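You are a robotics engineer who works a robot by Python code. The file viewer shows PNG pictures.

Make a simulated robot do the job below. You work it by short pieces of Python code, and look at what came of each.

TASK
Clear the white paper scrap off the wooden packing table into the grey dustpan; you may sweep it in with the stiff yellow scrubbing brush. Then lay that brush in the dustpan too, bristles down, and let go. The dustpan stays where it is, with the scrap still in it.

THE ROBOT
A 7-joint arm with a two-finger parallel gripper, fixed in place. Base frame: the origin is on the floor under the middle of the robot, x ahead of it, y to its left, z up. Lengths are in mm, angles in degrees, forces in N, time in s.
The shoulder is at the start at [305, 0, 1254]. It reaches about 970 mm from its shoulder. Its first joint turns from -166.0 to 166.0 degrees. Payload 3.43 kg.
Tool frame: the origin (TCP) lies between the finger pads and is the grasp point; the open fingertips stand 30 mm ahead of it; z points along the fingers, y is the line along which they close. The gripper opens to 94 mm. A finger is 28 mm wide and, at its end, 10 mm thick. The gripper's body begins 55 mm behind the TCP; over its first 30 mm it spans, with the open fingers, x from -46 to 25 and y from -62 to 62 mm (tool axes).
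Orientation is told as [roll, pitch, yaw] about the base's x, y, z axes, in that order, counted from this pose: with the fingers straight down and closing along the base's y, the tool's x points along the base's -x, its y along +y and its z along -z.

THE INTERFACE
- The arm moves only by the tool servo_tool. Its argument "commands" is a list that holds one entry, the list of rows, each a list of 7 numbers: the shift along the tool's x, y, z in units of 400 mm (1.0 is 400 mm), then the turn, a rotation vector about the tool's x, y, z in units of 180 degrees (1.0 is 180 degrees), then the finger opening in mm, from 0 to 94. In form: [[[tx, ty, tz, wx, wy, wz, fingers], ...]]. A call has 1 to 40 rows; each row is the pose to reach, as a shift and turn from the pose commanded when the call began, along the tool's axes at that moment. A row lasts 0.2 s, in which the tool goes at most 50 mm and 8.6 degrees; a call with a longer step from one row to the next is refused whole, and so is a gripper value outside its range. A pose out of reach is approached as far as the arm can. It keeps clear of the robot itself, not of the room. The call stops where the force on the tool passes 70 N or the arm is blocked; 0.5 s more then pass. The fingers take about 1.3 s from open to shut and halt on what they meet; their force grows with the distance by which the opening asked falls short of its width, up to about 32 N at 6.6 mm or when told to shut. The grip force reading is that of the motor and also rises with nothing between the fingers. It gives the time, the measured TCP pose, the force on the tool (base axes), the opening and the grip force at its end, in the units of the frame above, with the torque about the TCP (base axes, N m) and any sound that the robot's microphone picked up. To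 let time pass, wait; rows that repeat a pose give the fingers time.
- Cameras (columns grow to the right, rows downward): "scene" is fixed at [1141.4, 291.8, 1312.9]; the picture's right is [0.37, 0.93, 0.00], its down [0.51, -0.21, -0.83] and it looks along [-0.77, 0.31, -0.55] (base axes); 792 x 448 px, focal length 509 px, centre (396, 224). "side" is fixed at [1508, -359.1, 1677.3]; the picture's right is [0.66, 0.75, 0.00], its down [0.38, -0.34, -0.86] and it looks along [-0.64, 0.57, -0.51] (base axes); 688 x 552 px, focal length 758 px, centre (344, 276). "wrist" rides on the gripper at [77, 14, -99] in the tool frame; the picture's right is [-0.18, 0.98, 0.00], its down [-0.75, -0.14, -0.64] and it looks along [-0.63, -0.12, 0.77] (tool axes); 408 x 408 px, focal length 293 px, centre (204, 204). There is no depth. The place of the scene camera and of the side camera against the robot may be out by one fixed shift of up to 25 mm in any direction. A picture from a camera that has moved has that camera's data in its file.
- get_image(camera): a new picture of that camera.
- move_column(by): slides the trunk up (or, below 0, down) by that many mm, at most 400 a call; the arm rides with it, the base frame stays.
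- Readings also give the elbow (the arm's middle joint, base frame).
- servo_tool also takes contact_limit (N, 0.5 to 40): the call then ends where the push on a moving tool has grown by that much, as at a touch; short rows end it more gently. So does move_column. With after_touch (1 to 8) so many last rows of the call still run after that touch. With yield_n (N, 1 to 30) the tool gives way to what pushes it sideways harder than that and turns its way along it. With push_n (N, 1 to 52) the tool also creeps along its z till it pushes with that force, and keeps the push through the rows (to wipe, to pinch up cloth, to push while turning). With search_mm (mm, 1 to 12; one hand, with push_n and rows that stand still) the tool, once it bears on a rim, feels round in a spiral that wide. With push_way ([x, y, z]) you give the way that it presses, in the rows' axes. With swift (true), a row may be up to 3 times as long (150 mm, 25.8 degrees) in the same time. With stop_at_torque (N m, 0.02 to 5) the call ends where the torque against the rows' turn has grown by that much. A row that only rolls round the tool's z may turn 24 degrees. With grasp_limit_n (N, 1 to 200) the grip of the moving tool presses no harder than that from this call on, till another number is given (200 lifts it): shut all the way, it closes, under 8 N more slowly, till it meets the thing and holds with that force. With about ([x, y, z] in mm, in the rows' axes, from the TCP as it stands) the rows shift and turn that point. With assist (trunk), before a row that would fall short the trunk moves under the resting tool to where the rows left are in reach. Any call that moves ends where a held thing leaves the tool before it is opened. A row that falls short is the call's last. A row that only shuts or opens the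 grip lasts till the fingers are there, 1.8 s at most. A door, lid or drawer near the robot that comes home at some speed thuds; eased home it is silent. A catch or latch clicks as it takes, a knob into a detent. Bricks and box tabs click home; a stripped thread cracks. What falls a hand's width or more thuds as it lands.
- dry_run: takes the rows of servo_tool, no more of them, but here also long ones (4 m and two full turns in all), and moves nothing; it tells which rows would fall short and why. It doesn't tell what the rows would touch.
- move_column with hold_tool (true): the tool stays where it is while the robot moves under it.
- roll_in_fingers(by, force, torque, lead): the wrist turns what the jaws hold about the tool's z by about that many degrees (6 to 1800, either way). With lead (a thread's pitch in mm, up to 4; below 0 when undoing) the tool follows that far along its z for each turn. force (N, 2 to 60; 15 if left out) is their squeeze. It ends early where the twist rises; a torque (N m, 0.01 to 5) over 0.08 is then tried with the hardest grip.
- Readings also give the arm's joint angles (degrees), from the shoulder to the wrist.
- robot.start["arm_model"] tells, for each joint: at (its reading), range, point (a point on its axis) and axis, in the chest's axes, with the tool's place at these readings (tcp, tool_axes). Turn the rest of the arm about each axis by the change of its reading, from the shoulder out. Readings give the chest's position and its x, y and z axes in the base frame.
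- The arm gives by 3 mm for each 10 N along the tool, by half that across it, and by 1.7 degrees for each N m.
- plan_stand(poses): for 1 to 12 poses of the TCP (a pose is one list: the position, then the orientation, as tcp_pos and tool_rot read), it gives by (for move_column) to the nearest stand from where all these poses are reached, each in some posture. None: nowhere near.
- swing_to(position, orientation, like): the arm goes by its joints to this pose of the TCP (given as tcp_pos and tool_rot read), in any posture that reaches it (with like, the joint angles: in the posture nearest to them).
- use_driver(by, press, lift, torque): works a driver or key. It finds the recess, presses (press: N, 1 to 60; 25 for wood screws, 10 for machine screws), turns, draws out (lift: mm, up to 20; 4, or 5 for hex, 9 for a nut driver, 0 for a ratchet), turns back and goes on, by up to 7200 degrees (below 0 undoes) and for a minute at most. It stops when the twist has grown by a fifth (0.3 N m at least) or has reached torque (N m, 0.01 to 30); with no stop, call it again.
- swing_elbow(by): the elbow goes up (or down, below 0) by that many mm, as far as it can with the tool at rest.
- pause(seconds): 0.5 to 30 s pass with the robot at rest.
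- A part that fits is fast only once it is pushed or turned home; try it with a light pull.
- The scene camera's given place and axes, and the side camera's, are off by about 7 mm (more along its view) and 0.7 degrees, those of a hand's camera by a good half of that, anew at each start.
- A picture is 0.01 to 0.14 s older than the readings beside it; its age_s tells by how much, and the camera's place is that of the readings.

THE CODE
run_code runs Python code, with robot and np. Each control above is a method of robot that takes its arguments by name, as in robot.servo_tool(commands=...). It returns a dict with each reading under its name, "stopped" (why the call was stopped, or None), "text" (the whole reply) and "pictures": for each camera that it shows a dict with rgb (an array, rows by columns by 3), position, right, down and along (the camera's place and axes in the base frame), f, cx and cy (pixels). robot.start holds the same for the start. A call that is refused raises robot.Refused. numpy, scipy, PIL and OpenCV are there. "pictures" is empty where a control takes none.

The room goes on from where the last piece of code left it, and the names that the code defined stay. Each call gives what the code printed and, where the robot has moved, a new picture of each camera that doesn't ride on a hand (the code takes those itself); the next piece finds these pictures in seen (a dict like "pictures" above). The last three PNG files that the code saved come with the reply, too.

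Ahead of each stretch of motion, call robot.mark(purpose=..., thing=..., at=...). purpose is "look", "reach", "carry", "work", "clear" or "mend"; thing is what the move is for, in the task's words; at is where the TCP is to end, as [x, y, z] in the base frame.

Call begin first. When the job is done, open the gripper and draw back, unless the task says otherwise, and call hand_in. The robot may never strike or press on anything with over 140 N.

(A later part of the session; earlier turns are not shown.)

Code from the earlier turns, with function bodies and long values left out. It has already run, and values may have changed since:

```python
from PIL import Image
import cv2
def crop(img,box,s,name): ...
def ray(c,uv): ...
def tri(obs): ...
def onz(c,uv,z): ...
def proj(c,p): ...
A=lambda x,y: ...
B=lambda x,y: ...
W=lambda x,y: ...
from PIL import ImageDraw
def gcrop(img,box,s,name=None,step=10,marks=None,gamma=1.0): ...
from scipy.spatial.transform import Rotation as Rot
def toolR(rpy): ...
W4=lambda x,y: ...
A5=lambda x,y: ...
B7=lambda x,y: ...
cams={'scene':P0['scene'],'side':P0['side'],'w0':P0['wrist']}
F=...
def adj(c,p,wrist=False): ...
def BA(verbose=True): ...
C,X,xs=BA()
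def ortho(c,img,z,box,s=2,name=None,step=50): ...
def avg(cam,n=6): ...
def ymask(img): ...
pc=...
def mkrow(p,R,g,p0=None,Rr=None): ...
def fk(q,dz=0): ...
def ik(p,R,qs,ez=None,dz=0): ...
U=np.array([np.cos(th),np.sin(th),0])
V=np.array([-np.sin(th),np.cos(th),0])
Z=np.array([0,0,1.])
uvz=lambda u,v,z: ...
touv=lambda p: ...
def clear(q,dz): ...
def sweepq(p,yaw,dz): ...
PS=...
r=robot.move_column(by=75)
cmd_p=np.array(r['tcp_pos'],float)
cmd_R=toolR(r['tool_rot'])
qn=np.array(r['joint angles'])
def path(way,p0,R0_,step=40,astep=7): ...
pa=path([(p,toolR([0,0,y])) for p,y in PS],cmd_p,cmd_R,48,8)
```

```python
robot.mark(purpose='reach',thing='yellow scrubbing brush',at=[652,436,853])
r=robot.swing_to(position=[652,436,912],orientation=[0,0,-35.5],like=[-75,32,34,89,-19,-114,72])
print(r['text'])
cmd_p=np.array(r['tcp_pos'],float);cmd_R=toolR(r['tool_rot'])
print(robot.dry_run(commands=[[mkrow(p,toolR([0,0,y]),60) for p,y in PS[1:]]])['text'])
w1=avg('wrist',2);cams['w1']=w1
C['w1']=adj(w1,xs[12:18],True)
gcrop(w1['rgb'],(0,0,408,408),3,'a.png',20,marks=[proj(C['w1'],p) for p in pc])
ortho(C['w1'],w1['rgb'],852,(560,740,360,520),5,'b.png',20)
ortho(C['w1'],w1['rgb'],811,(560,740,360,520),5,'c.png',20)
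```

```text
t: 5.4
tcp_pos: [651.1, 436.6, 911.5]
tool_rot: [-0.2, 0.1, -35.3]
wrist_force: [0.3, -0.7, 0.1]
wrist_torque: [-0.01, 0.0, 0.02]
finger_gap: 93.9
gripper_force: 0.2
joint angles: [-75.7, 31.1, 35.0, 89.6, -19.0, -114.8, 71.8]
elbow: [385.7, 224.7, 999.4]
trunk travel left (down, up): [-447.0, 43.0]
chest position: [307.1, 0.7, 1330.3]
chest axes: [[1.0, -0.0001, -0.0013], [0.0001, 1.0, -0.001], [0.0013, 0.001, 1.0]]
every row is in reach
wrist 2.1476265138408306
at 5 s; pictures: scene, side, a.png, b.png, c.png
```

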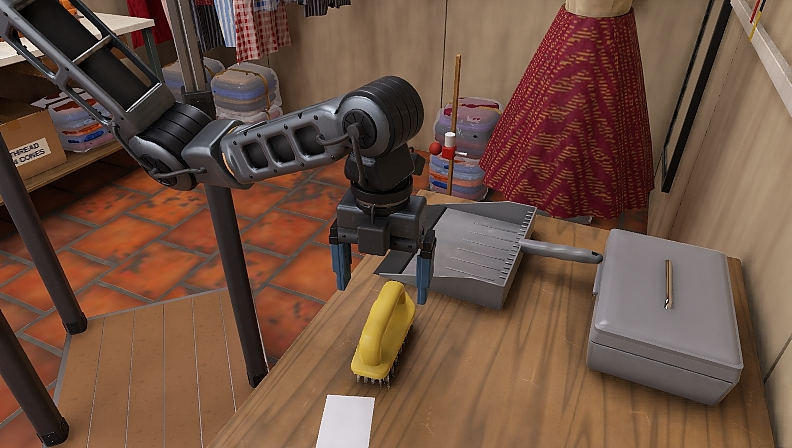

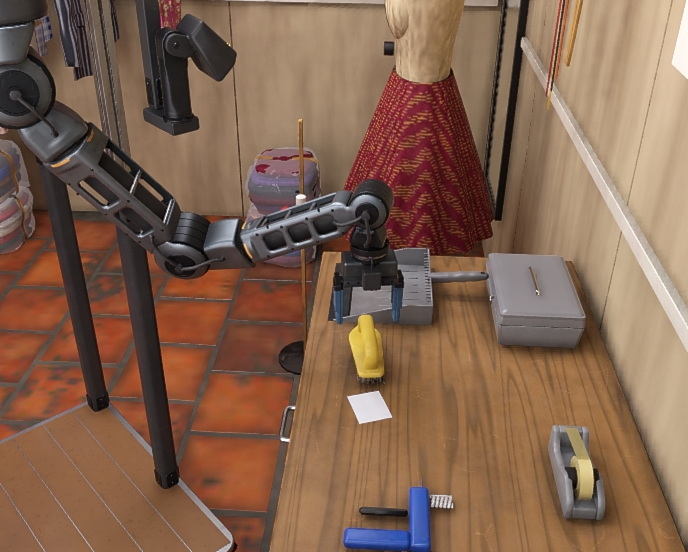

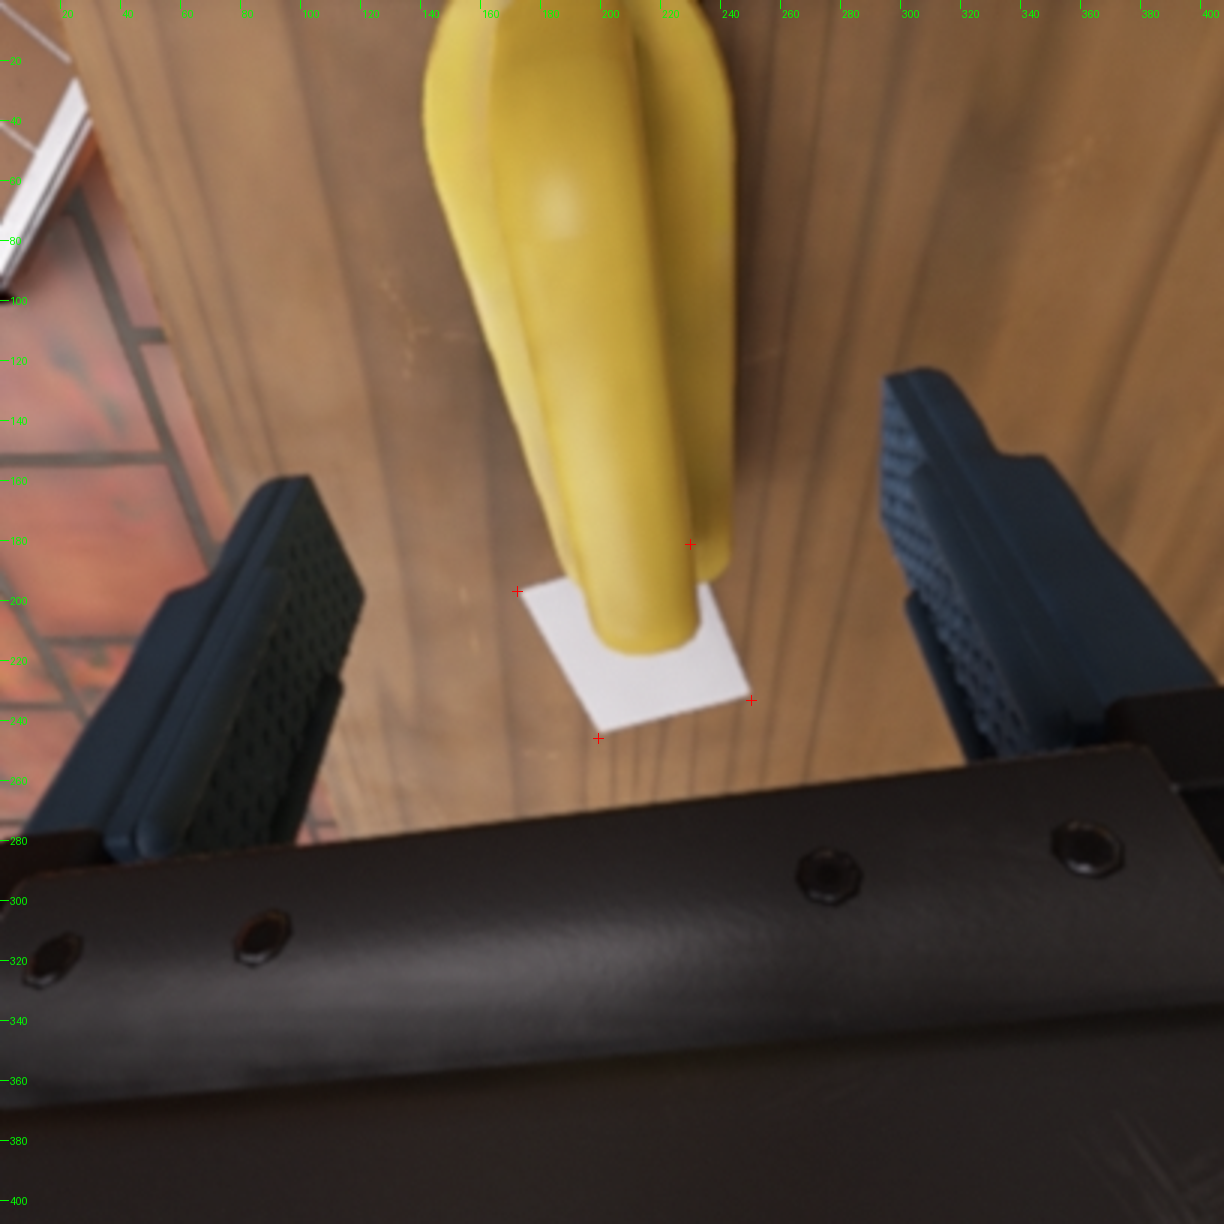

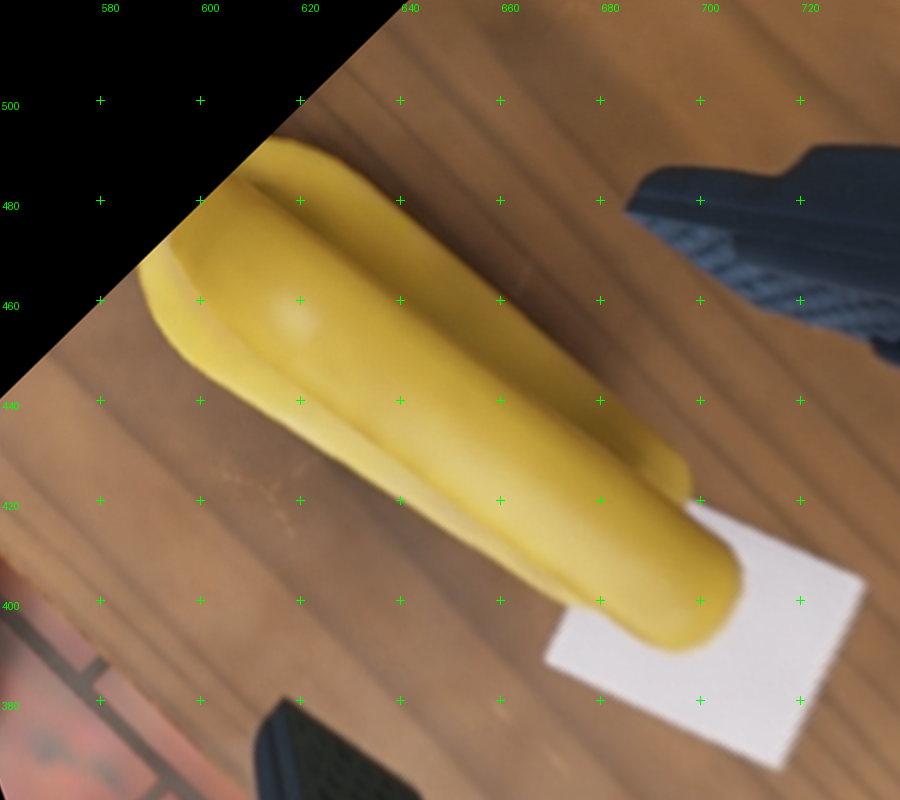

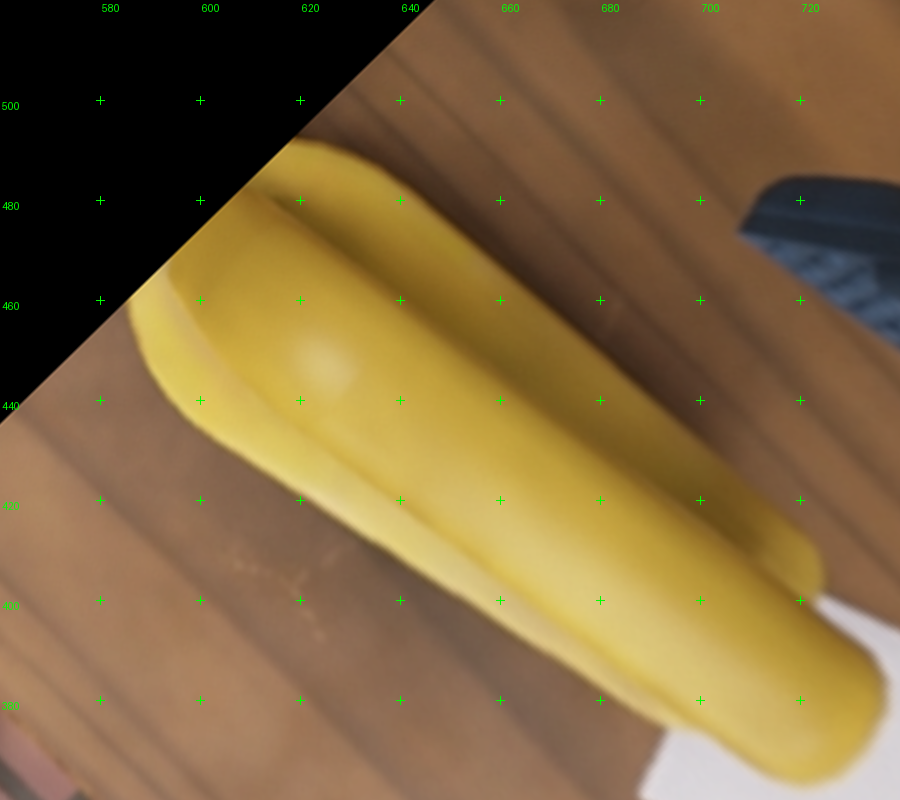

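```python
Rt=toolR(r['tool_rot']);tp=np.array(r['tcp_pos'])
tips=[tp+Rt@np.array([0,s*52,30]) for s in (-1,1)]
tipc=[tp+Rt@np.array([a,s*b,30]) for s in (-1,1) for a in (-14,14) for b in (47,57)]
gcrop(seen['scene']['rgb'],(320,230,445,315),9,'a.png',10,marks=[proj(C['scene'],p) for p in tips+tipc])
gcrop(seen['side']['rgb'],(320,275,415,335),11,'b.png',10,marks=[proj(C['side'],p) for p in tips+tipc])
gcrop(w1['rgb'],(60,100,360,260),4,'c.png',10,marks=[proj(C['w1'],p) for p in tipc])
F['paper1'][1]['w1']=(521/3,590/3)
F['paper3']=('t',{'side':(320+582/8,300+941/8),'w1':(751/3,692/3)})
F['paper4']=('t',{'side':(320+315/8,300+994/8),'w1':(601/3,733/3)})
F['scrY']=('t',{'scene':(335+92/7,240+708/7),'side':(320+152/8,300+524/8),'w1':(410/3,333/3)})
C2,X2,xs2=BA()
```

```text
[-2.1710e+01 -1.7020e+01 -7.7000e-01  2.7000e-01 -7.5000e-01 -2.4000e-01
 -1.7940e+01 -9.5600e+00 -6.9700e+00 -1.6000e-01  1.9000e-01 -1.0000e-01
 -2.8000e-01 -6.4000e-01 -8.6000e-01  1.0000e-01  1.9000e-01 -3.0000e-02
  7.8199e+02] sd z 2.120174048702074 15.688752726183338
tablecorner [262.2 658.6 781.7] {'scene': [0.5, -0.4], 'side': [0.9, -0.2], 'w0': [-0.7, -0.1]}
tablecorner2 [ 682.2 1070.5  782. ] {'scene': [-0.2, 0.1], 'side': [0.3, -0.2]}
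lip_far [324.4 642.3 782.1] {'scene': [0.3, 0.1], 'side': [-0.2, 0.2], 'w0': [-0.1, -0.0]}
lip_near [493.1 473.9 782.2] {'scene': [0.1, -0.0], 'side': [0.1, 0.3], 'w0': [-0.1, -0.1]}
lipin_far [357.4 671.4 789.1] {'scene': [-0.5, 0.1], 'side': [-0.2, -0.0], 'w0': [0.4, 0.1]}
back_near_top [644.1 623.  828.9] {'scene': [0.4, -0.2], 'side': [-0.5, 0.4], 'w0': [-0.1, 0.1]}
knee_near [610.5 588.1 829.4] {'scene': [-0.4, 0.1], 'side': [0.3, -0.2], 'w0': [0.1, -0.0]}
back_near_bot [644.2 624.  782.1] {'scene': [0.3, 0.1], 'side': [-0.4, 0.1]}
back_far_top [478.9 789.7 832.2] {'scene': [0.0, -0.2], 'side': [0.0, 0.2]}
knee_far [434.9 760.4 826. ] {'scene': [0.0, -0.1], 'side': [0.0, 0.1]}
paper1 [700.5 341.9 782.1] {'scene': [0.4, 0.1], 'side': [0.1, 0.2], 'w0': [0.5, -0.1], 'w1': [-0.6, 0.2]}
paper2 [725.9 395.6 782. ] {'scene': [-0.0, 0.1], 'side': [-0.0, -0.1]}
hole [636.4 789.9 837.4] {'scene': [-0.0, -0.1], 'side': [0.1, 0.2]}
boxh [725.8 832.5 876.2] {'scene': [0.0, 0.1], 'side': [-0.1, -0.1]}
ball [-264.   943.1  599.7] {'scene': [-0.0, 0.0], 'side': [0.0, -0.0]}
paper3 [793.5 364.8 781.6] {'side': [-0.1, -0.3], 'w1': [0.1, 0.2]}
paper4 [768.7 309.8 781.8] {'side': [0.4, -0.2], 'w1': [-0.2, 0.1]}
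scrY [621.8 389.9 782.4] {'scene': [-1.2, -0.1], 'side': [-0.4, 0.1], 'w1': [0.7, -0.4]}
scene [0.3 0.1]
scene [-0.5  0. ]
side [0.2 0.1]
side [-0.4 -0.4]
at 5 s; pictures: a.png, b.png, c.png
```

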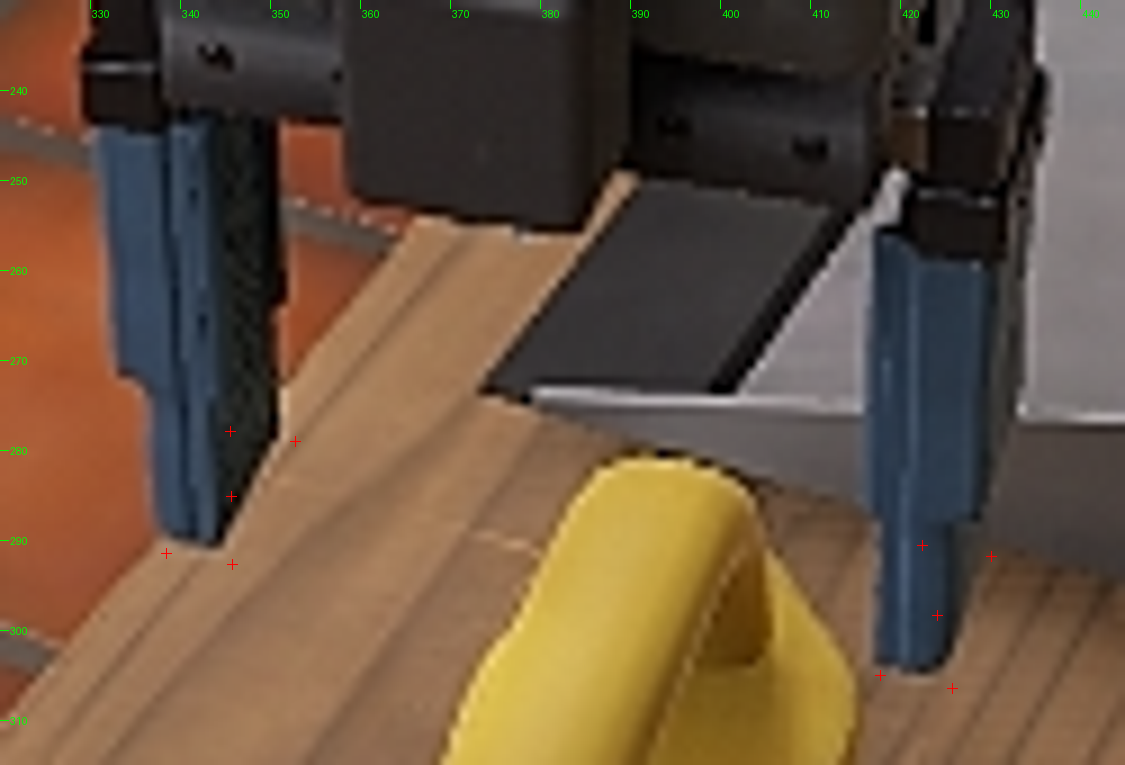

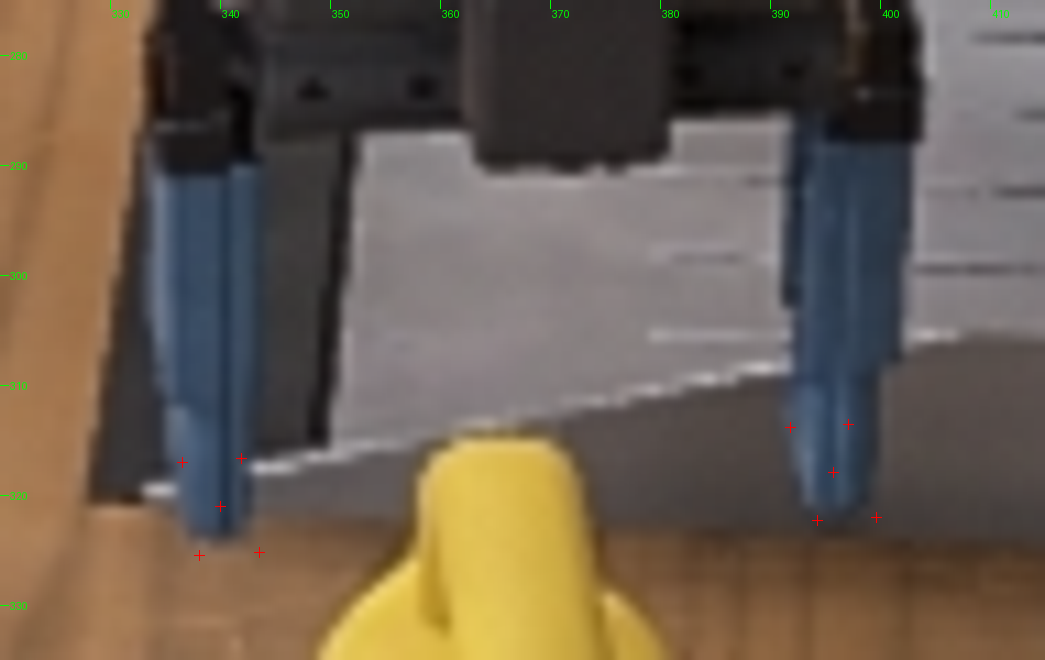

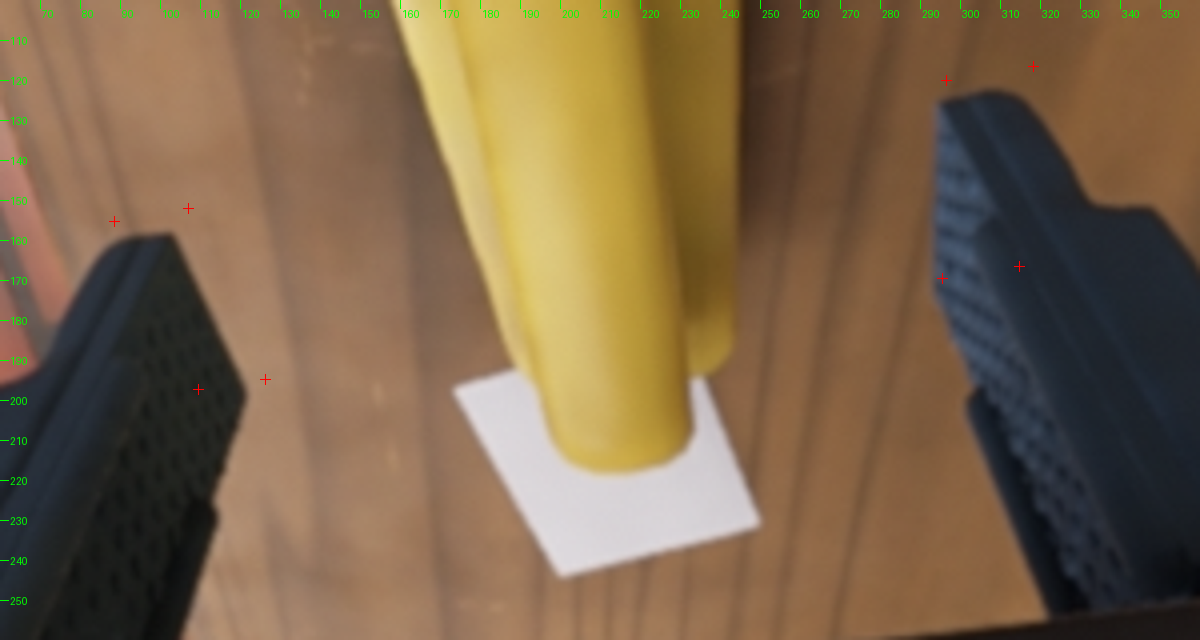

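```python
tp1,Rt1=tp.copy(),Rt.copy()
def mkknown(L):
    T=lambda *a:tp1+Rt1@np.array(a)
    T0=lambda *a:np.array(robot.start['tcp_pos'])+toolR(robot.start['tool_rot'])@np.array(a)
    return [('scene',T0(0,-52,L),(389.75,72.7)),('scene',T0(0,52,L),(445.4,66.5)),('side',T0(0,-52,L),(305.4,161.5)),('side',T0(0,52,L),(342.5,150.4)),
    ('w1',T(13.5,-47,L),(103.3,158.3)),('w1',T(-13.5,-47,L),(121.8,199)),('w1',T(13.5,47,L),(294.5,125.5)),('w1',T(-13.5,47,L),(293.5,171.8)),
    ('scene',T(-13.5,-47,L),(344.6,290.9)),('scene',T(-13.5,47,L),(417.3,304.2)),('side',T(-13.5,-47,L),(342.5,324.2)),('side',T(-13.5,47,L),(393.2,321.8))]
known=mkknown(28)
C,X,xs=BA();ZT=xs[18]
def cal(c,k):
    return adj(c,xs[0:6]) if k=='scene' else adj(c,xs[6:12]) if k=='side' else adj(c,xs[12:18],True)
def orth2(c,org,e1,e2,box,s=4,name=None,step=20,gamma=1,polys=None):
    x0,x1,y0,y1=box
    xx,yy=np.meshgrid(x0+(np.arange(int((x1-x0)*s))+.5)/s,y1-(np.arange(int((y1-y0)*s))+.5)/s)
    q=org+xx[...,None]*e1+yy[...,None]*e2-c['position']
    d=np.maximum(q@c['along'],1)
    u=c['cx']+c['f']*(q@c['right'])/d-.5;v=c['cy']+c['f']*(q@c['down'])/d-.5
    img=(255*(c['rgb']/255.)**gamma).astype(np.uint8)
    im=Image.fromarray(cv2.remap(img,u.astype('f4'),v.astype('f4'),cv2.INTER_CUBIC))
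    dr=ImageDraw.Draw(im)
    for x in range((x0//step+1)*step,x1,step):
        dr.text(((x-x0)*s+2,2),str(x),fill=(0,255,0))
        for y in range((y0//step+1)*step,y1,step):
            a,b=(x-x0)*s,(y1-y)*s
            dr.line([(a-3,b),(a+3,b)],fill=(0,255,0));dr.line([(a,b-3),(a,b+3)],fill=(0,255,0))
    for y in range((y0//step+1)*step,y1,step): dr.text((2,(y1-y)*s),str(y),fill=(0,255,0))
    for pl in polys or []:
        pp=[((a-x0)*s,(y1-b)*s) for a,b in pl];dr.line(pp+pp[:1],fill=(255,0,0))
    if name: im.save(name)
    return im
def e12(yaw):
    a=np.radians(yaw);return np.array([np.cos(a),np.sin(a),0]),np.array([-np.sin(a),np.cos(a),0])
e1,e2=e12(-36.5)
rows=[]
for z in (850,809,ZT):
    rows.append(np.hstack([np.array(orth2(C[k],np.array([652,436,z]),e1,e2,(-90,100,-50,50),2.5)) for k in ('w1','scene','side')]))
Image.fromarray(np.vstack(rows)).save('a.png')
Image.fromarray(np.vstack([np.array(orth2(C['w1'],np.array([652,436,z]),e1,e2,(-90,100,-45,45),6,step=10)) for z in (850,809)])).save('b.png')
```

```text
[-1.9690e+01 -1.8580e+01  8.2000e-01  2.8000e-01 -6.1000e-01 -5.0000e-01
 -1.4520e+01 -1.3920e+01 -6.0900e+00 -6.0000e-02  2.7000e-01 -3.0000e-01
  6.7000e-01 -1.9700e+00 -1.6000e-01 -4.0000e-02  3.1000e-01  8.0000e-02
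  7.8161e+02] sd z 0.8652449556521818 22.428222828078315
tablecorner [262.7 660.5 781.7] {'scene': [0.6, -0.1], 'side': [1.2, 0.1], 'w0': [-0.7, -0.2]}
tablecorner2 [ 680.5 1078.9  781.6] {'scene': [-0.3, 0.1], 'side': [0.4, -0.3]}
lip_far [324.7 644.2 782.1] {'scene': [0.4, 0.4], 'side': [-0.1, 0.4], 'w0': [-0.1, -0.2]}
lip_near [493.4 475.6 781.8] {'scene': [0.3, -0.0], 'side': [0.1, 0.3], 'w0': [-0.3, -0.1]}
lipin_far [357.6 673.2 789.8] {'scene': [-0.5, 0.1], 'side': [-0.2, -0.0], 'w0': [0.4, 0.1]}
back_near_top [644.5 625.  829.2] {'scene': [0.3, -0.2], 'side': [-0.7, 0.5], 'w0': [0.1, 0.2]}
knee_near [610.8 590.  829.5] {'scene': [-0.4, 0.1], 'side': [0.2, -0.1], 'w0': [0.2, 0.0]}
back_near_bot [644.3 626.8 781.7] {'scene': [0.3, 0.1], 'side': [-0.5, 0.2]}
back_far_top [479.1 792.1 833.5] {'scene': [0.0, -0.1], 'side': [0.0, 0.2]}
knee_far [434.9 762.7 827. ] {'scene': [0.0, -0.0], 'side': [0.0, 0.1]}
paper1 [701.5 343.2 781.4] {'scene': [0.5, -0.1], 'side': [0.1, 0.2], 'w0': [0.3, -0.0], 'w1': [-0.5, 0.3]}
paper2 [727.2 396.9 781.6] {'scene': [0.0, 0.1], 'side': [-0.0, -0.1]}
hole [636.8 792.7 838.6] {'scene': [-0.0, -0.1], 'side': [0.1, 0.1]}
boxh [725.7 836.5 877. ] {'scene': [0.1, 0.1], 'side': [-0.1, -0.1]}
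ball [-267.3  947.3  599.1] {'scene': [-0.0, 0.1], 'side': [0.0, -0.1]}
paper3 [794.6 366.  781.1] {'side': [-0.3, -0.4], 'w1': [0.2, 0.3]}
paper4 [769.8 311.  781.2] {'side': [0.3, -0.3], 'w1': [-0.2, 0.2]}
scrY [622.9 391.3 781.9] {'scene': [-1.0, -0.1], 'side': [-0.3, 0.1], 'w1': [0.6, -0.3]}
scene [ 0.2 -0.4]
scene [-0.7 -0.2]
side [ 0.1 -0.2]
side [-0.5 -0.5]
w1 [-0.1 -0.5]
w1 [ 0.7 -0.1]
w1 [-0.4 -0.3]
w1 [-0.  1.]
scene [0.4 0.5]
scene [-0.5 -0.2]
side [0.3 0.3]
side [0.3 0. ]
at 5 s; pictures: a.png, b.png
```

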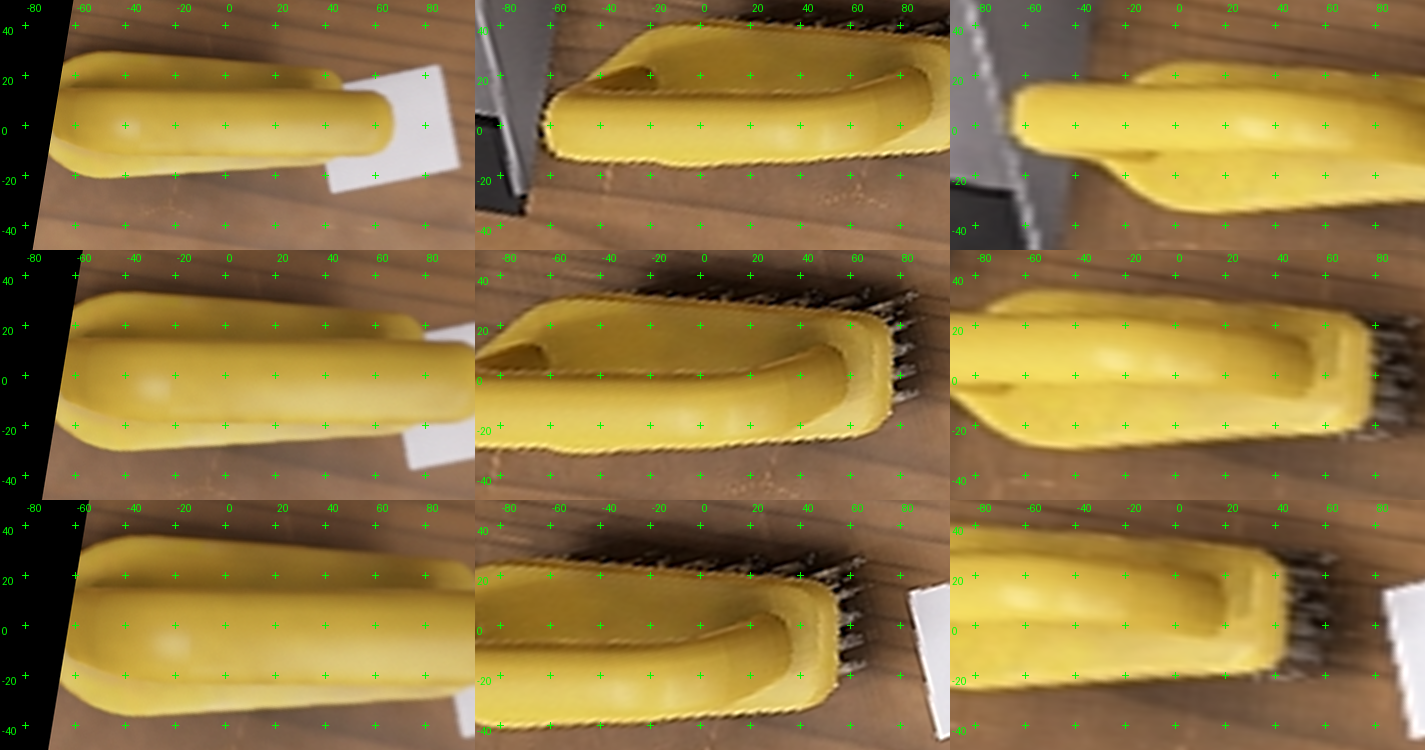

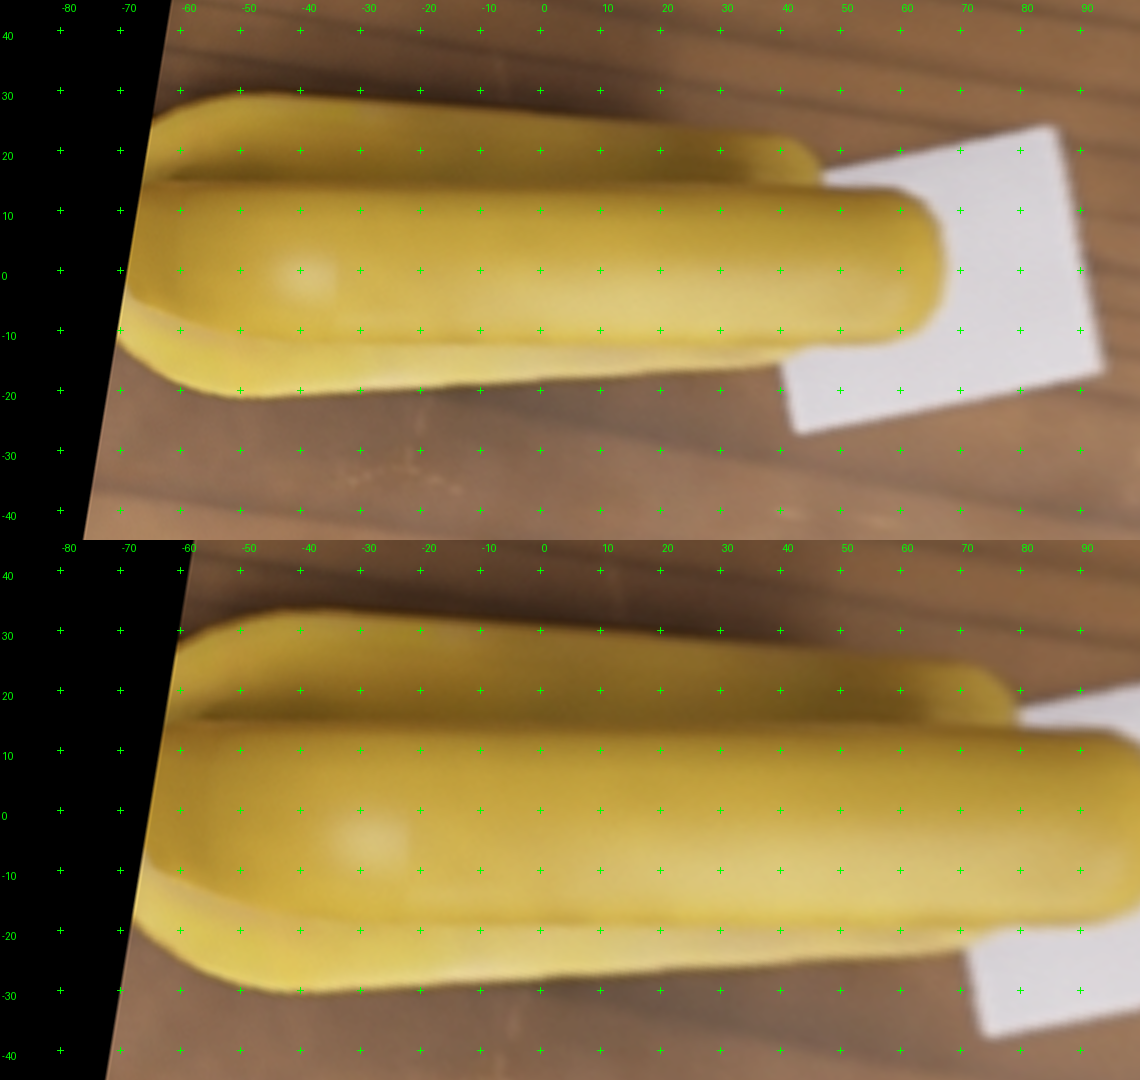

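```python
def go(poses,g,**kw):
    global cmd_p,cmd_R,r
    gs=g if hasattr(g,'__len__') else [g]*len(poses)
    r=robot.servo_tool(commands=[[mkrow(p,R,gg) for (p,R),gg in zip(poses,gs)]],**kw)
    if r['stopped'] or 'out of reach' in r['text']:
        cmd_p=np.array(r['tcp_pos'],float);cmd_R=toolR(r['tool_rot']);print(r['text'])
    else:
        cmd_p,cmd_R=np.array(poses[-1][0],float),poses[-1][1]
        print(' | '.join(l for l in r['text'].split('\n') if not l.startswith(('chest','trunk'))))
    print('cmd',np.round(cmd_p,1),'uvz',np.round(touv(np.array(r['tcp_pos'])),1))
    return r
cmd_p=np.array([652,436,912.]);cmd_R=toolR([0,0,-35.5])
G=np.array([652,436,848.])+1.3*e2-1*e1;RG_=toolR([0,0,-36.8])
robot.mark(purpose='reach',thing='yellow scrubbing brush',at=G.round().tolist())
zs=[902,884,866,854,848]
go([(np.r_[G[:2],z],RG_) for z in zs]+[(G,RG_)]*3,[80,66,54,44,40,0,0,0])
w2=cal(avg('wrist',1),'wrist');gcrop(w2['rgb'],(0,0,408,408),2,'a.png',20)
```

```text
t: 7.5 | tcp_pos: [651.6, 438.5, 847.1] | tool_rot: [-0.1, 0.0, -36.8] | wrist_force: [-0.2, 0.0, -0.3] | mean force: [0.44, -0.29, 0.39] | wrist_torque: [-0.02, -0.06, 0.0] | finger_gap: 29.9 | gripper_force: 32.3 | joint angles: [-75.9, 28.5, 36.0, 82.8, -17.0, -105.8, 75.3] | elbow: [380.3, 209.5, 995.2] | joints allow a turn about the tool's z of: [120.0, -270.0]
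cmd [652.  437.6 848. ] uvz [429.  124.6 847.1]
wrist 0.0
at 8 s; pictures: scene, side, a.png
```

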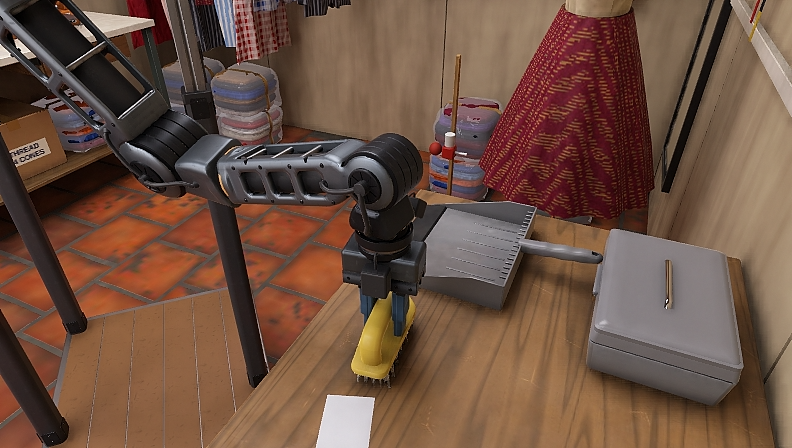

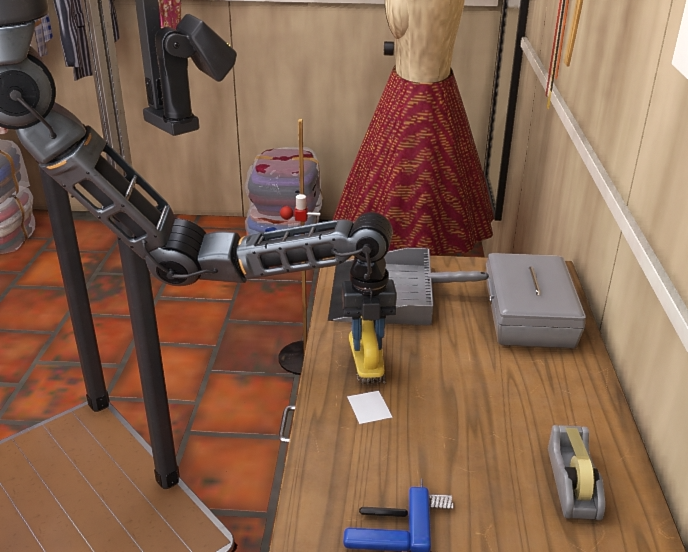

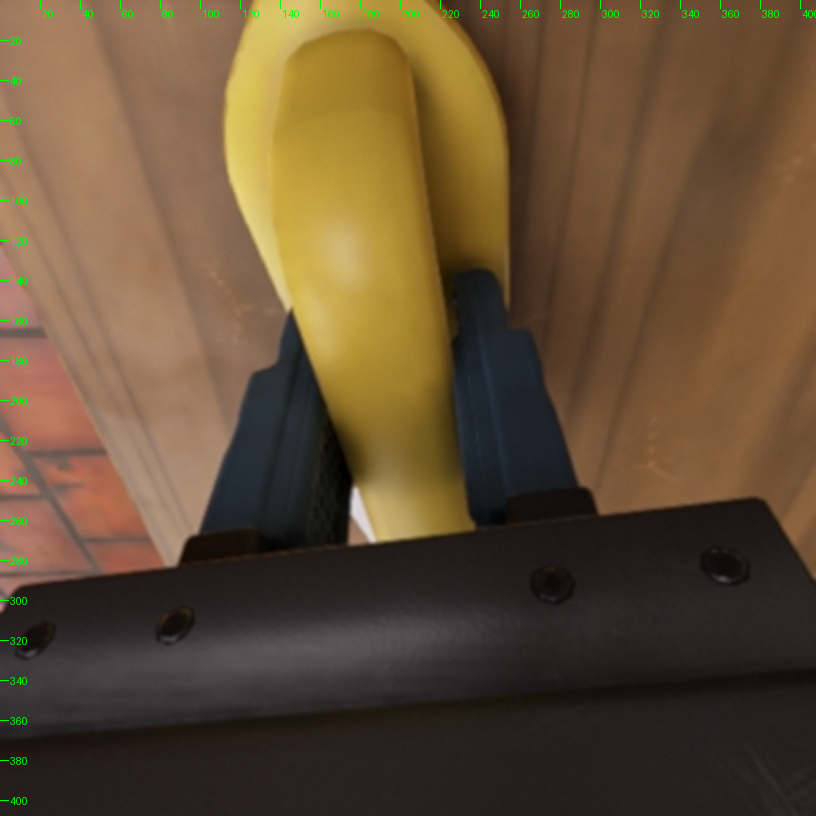

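```python
TC=np.r_[X['tablecorner'][:2],0]
pc=np.array([X['paper%d'%i] for i in (1,2,3,4)]);pcen=pc.mean(0)
d=(pc[2]-pc[1])+(pc[3]-pc[0]);pyaw=np.degrees(np.arctan2(d[1],d[0]));print(pcen,pyaw)
DY=2.5;OFF=np.array([-18,11.])   # paper centre in the paper-aligned frame from the TCP
def tool_for(pcen,pyaw,z):
    a,b=e12(pyaw);p=np.array(pcen,float)-OFF[0]*a-OFF[1]*b;p[2]=z
    return p,toolR([0,0,pyaw+DY])
T1,R1=tool_for(pcen,pyaw,850.5)
robot.mark(purpose='carry',thing='yellow scrubbing brush onto the white paper scrap',at=T1.round().tolist())
ss=[0.02,0.14,0.38,0.64,0.86,0.98,1,1];zs=[856,864,868,868,866,860,854,850.5]
go([(np.r_[(G+(T1-G)*s)[:2],z],toolR([0,0,-36.8+(pyaw+DY+36.8)*s])) for s,z in zip(ss,zs)],0)
def look():
    global LC
    LC={k:cal(robot.get_image(camera=k)['pictures'][k],k) for k in ('wrist','scene','side')}
    return LC
def tabview(box,s=3,z=None,polys=None,name='b.png',ks=('wrist','scene','side')):
    ims=[np.array(orth2(LC[k],TC+Z*(ZT if z is None else z),U,V,box,s,polys=polys,gamma=0.8)) for k in ks]
    Image.fromarray(np.vstack(ims)).save(name)
def near(k,p,w,h,s,name=None):
    u,v=proj(LC[k],p).astype(int)
    return gcrop(LC[k]['rgb'],(u-w,v-h,u+w,v+h),s,name,20,gamma=0.8)
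def both(p,name='c.png'):
    Image.fromarray(np.hstack([np.array(near('scene',p,60,60,6)),np.array(near('side',p,45,45,8))])).save(name)
look();gcrop(LC['wrist']['rgb'],(0,0,408,408),2,'a.png',20);tabview((440,700,60,200),polys=[[touv(p)[:2] for p in pc]]);both(pcen+Z*10)
```

```text
[748.30423496 354.28815497 781.34534201] -24.937817162289925
t: 9.5 | tcp_pos: [759.1, 336.2, 850.9] | tool_rot: [0.0, 0.3, -22.6] | wrist_force: [-0.8, 0.1, -1.6] | wrist_torque: [-0.02, -0.01, 0.01] | finger_gap: 29.9 | gripper_force: 31.9 | joint angles: [-58.6, 29.2, 33.5, 81.4, -16.0, -105.8, 46.8] | elbow: [443.3, 182.0, 996.3] | joints allow a turn about the tool's z of: [140.0, -240.0]
cmd [760.  336.7 850.5] uvz [579.  127.8 850.9]
at 10 s; pictures: scene, side, a.png, b.png, c.png
```

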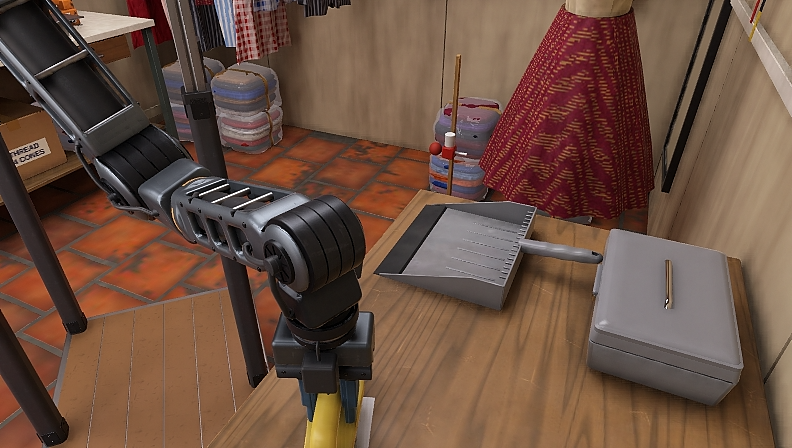

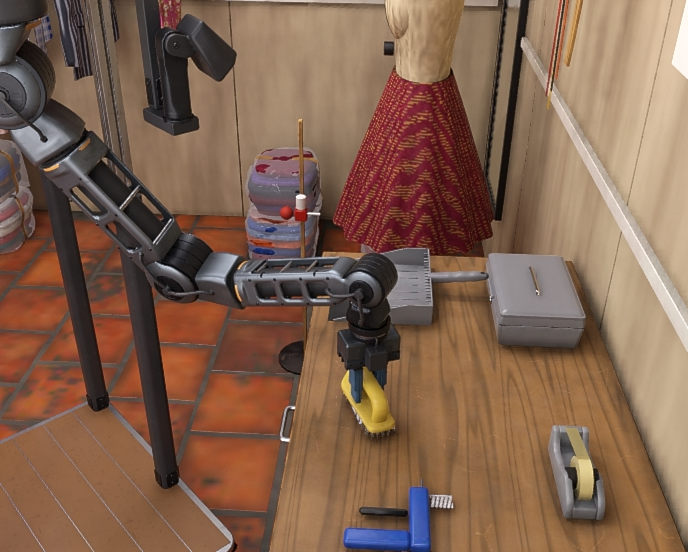

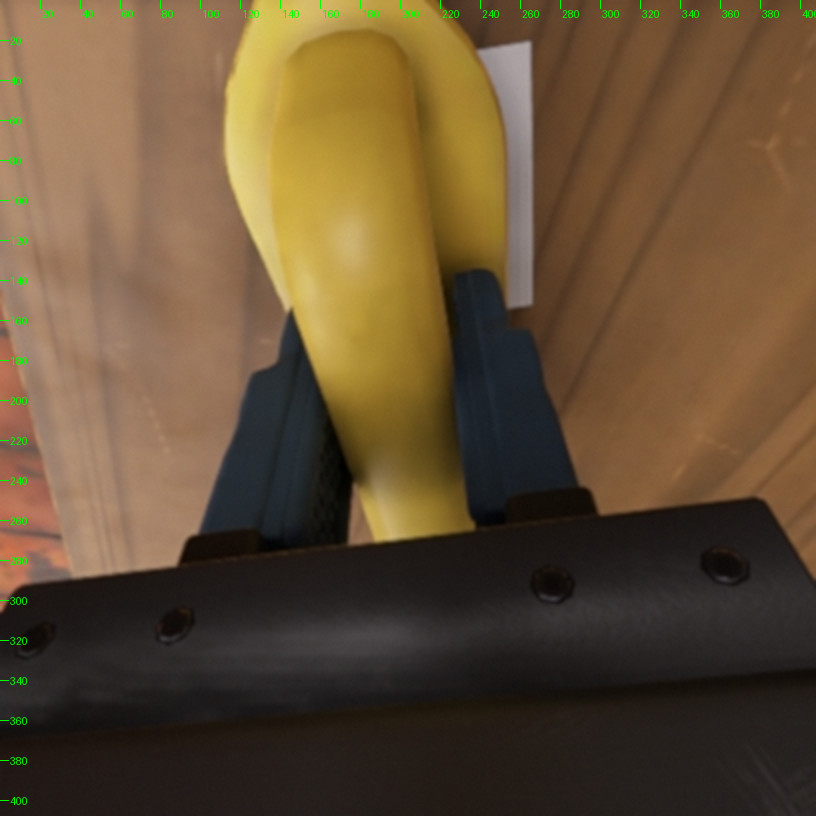

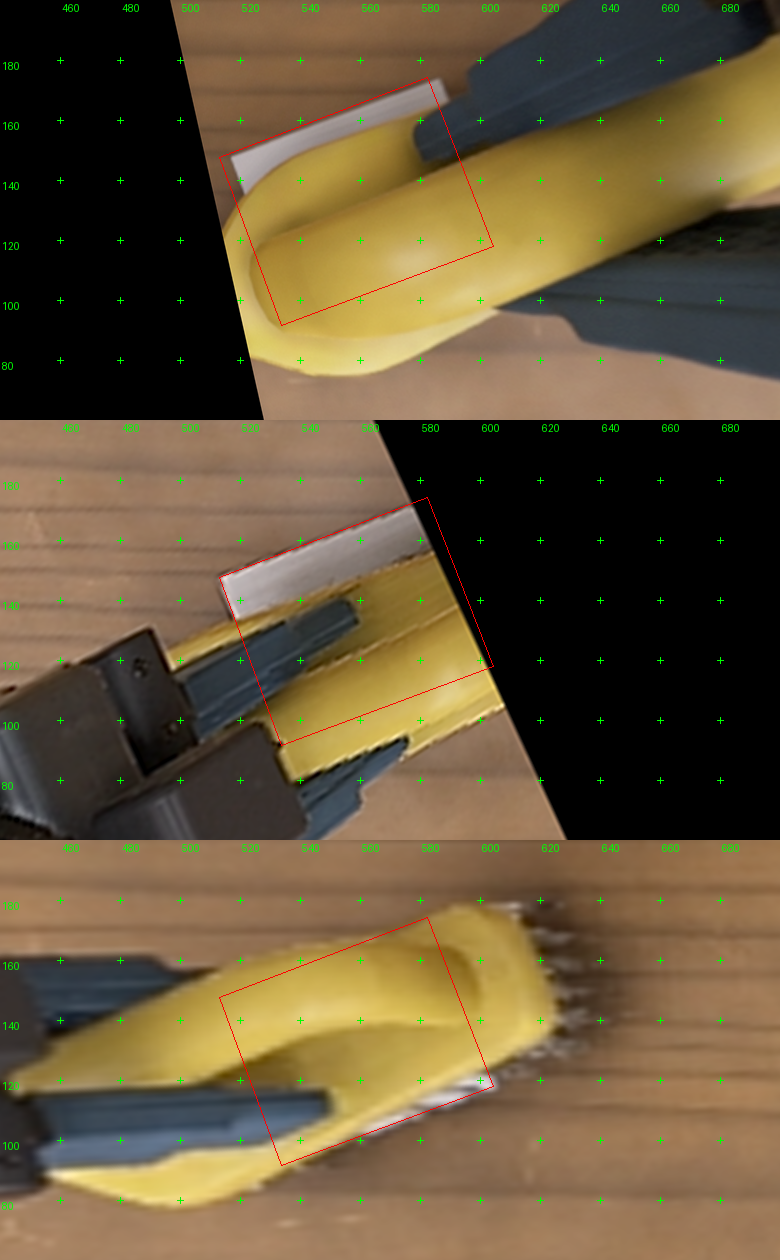

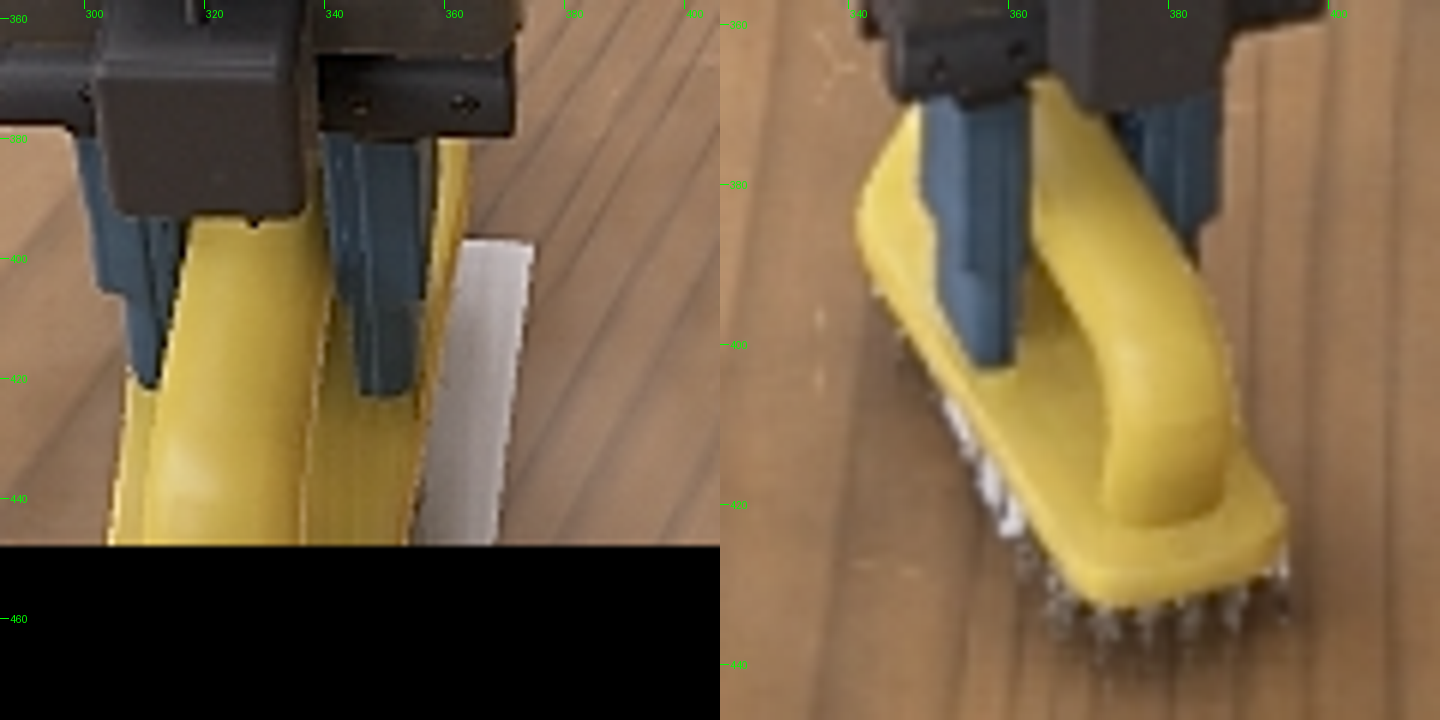

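```python
OFF=np.array([-18,7.])
T1,R1=tool_for(pcen,pyaw,849)
LY=-45.0
T2,R2=tool_for(uvz(440,62,ZT),LY,849)
robot.mark(purpose='work',thing='white paper scrap, swept with the brush',at=T2.round().tolist())
go([(T1,R1)],0)
ss=[0,0,0,0.04,0.13,0.26,0.4,0.54,0.68,0.82,0.94,1]
go([tool_for(pcen+(uvz(440,62,ZT)-pcen)*s,pyaw+(LY-pyaw)*s,849) for s in ss],0,push_n=3)
def ppoly(c,yaw):
    a,b=e12(yaw);return [touv(c+a*i*37.4+b*j*30)[:2] for i,j in ((-1,-1),(-1,1),(1,1),(1,-1))]
look();gcrop(LC['wrist']['rgb'],(0,0,408,408),2,'a.png',20);tabview((340,640,-10,190),2,polys=[ppoly(uvz(440,62,ZT),LY)]);both(uvz(440,62,ZT+10))
```

```text
t: 10.0 | tcp_pos: [762.0, 339.1, 848.0] | tool_rot: [0.0, 0.3, -22.6] | wrist_force: [0.4, 0.0, -0.7] | wrist_torque: [-0.01, -0.02, 0.01] | finger_gap: 29.9 | gripper_force: 31.6 | joint angles: [-58.5, 29.6, 33.3, 80.5, -16.2, -105.4, 46.9] | elbow: [440.9, 184.7, 999.1] | joints allow a turn about the tool's z of: [140.0, -240.0]
cmd [761.7 340.4 849. ] uvz [579.  131.9 848. ]
t: 13.0 | tcp_pos: [622.1, 371.1, 845.9] | tool_rot: [0.2, 0.0, -42.6] | wrist_force: [0.6, 0.3, 2.7] | wrist_torque: [0.07, -0.11, 0.06] | finger_gap: 29.8 | gripper_force: 32.1 | joint angles: [-78.2, 17.5, 35.8, 97.6, -11.0, -111.3, 82.1] | elbow: [358.5, 142.5, 958.5] | joints allow a turn about the tool's z of: [130.0, -270.0]
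cmd [622.6 371.8 849. ] uvz [458.2  54.3 845.9]
at 13 s; pictures: scene, side, a.png, b.png, c.png
```

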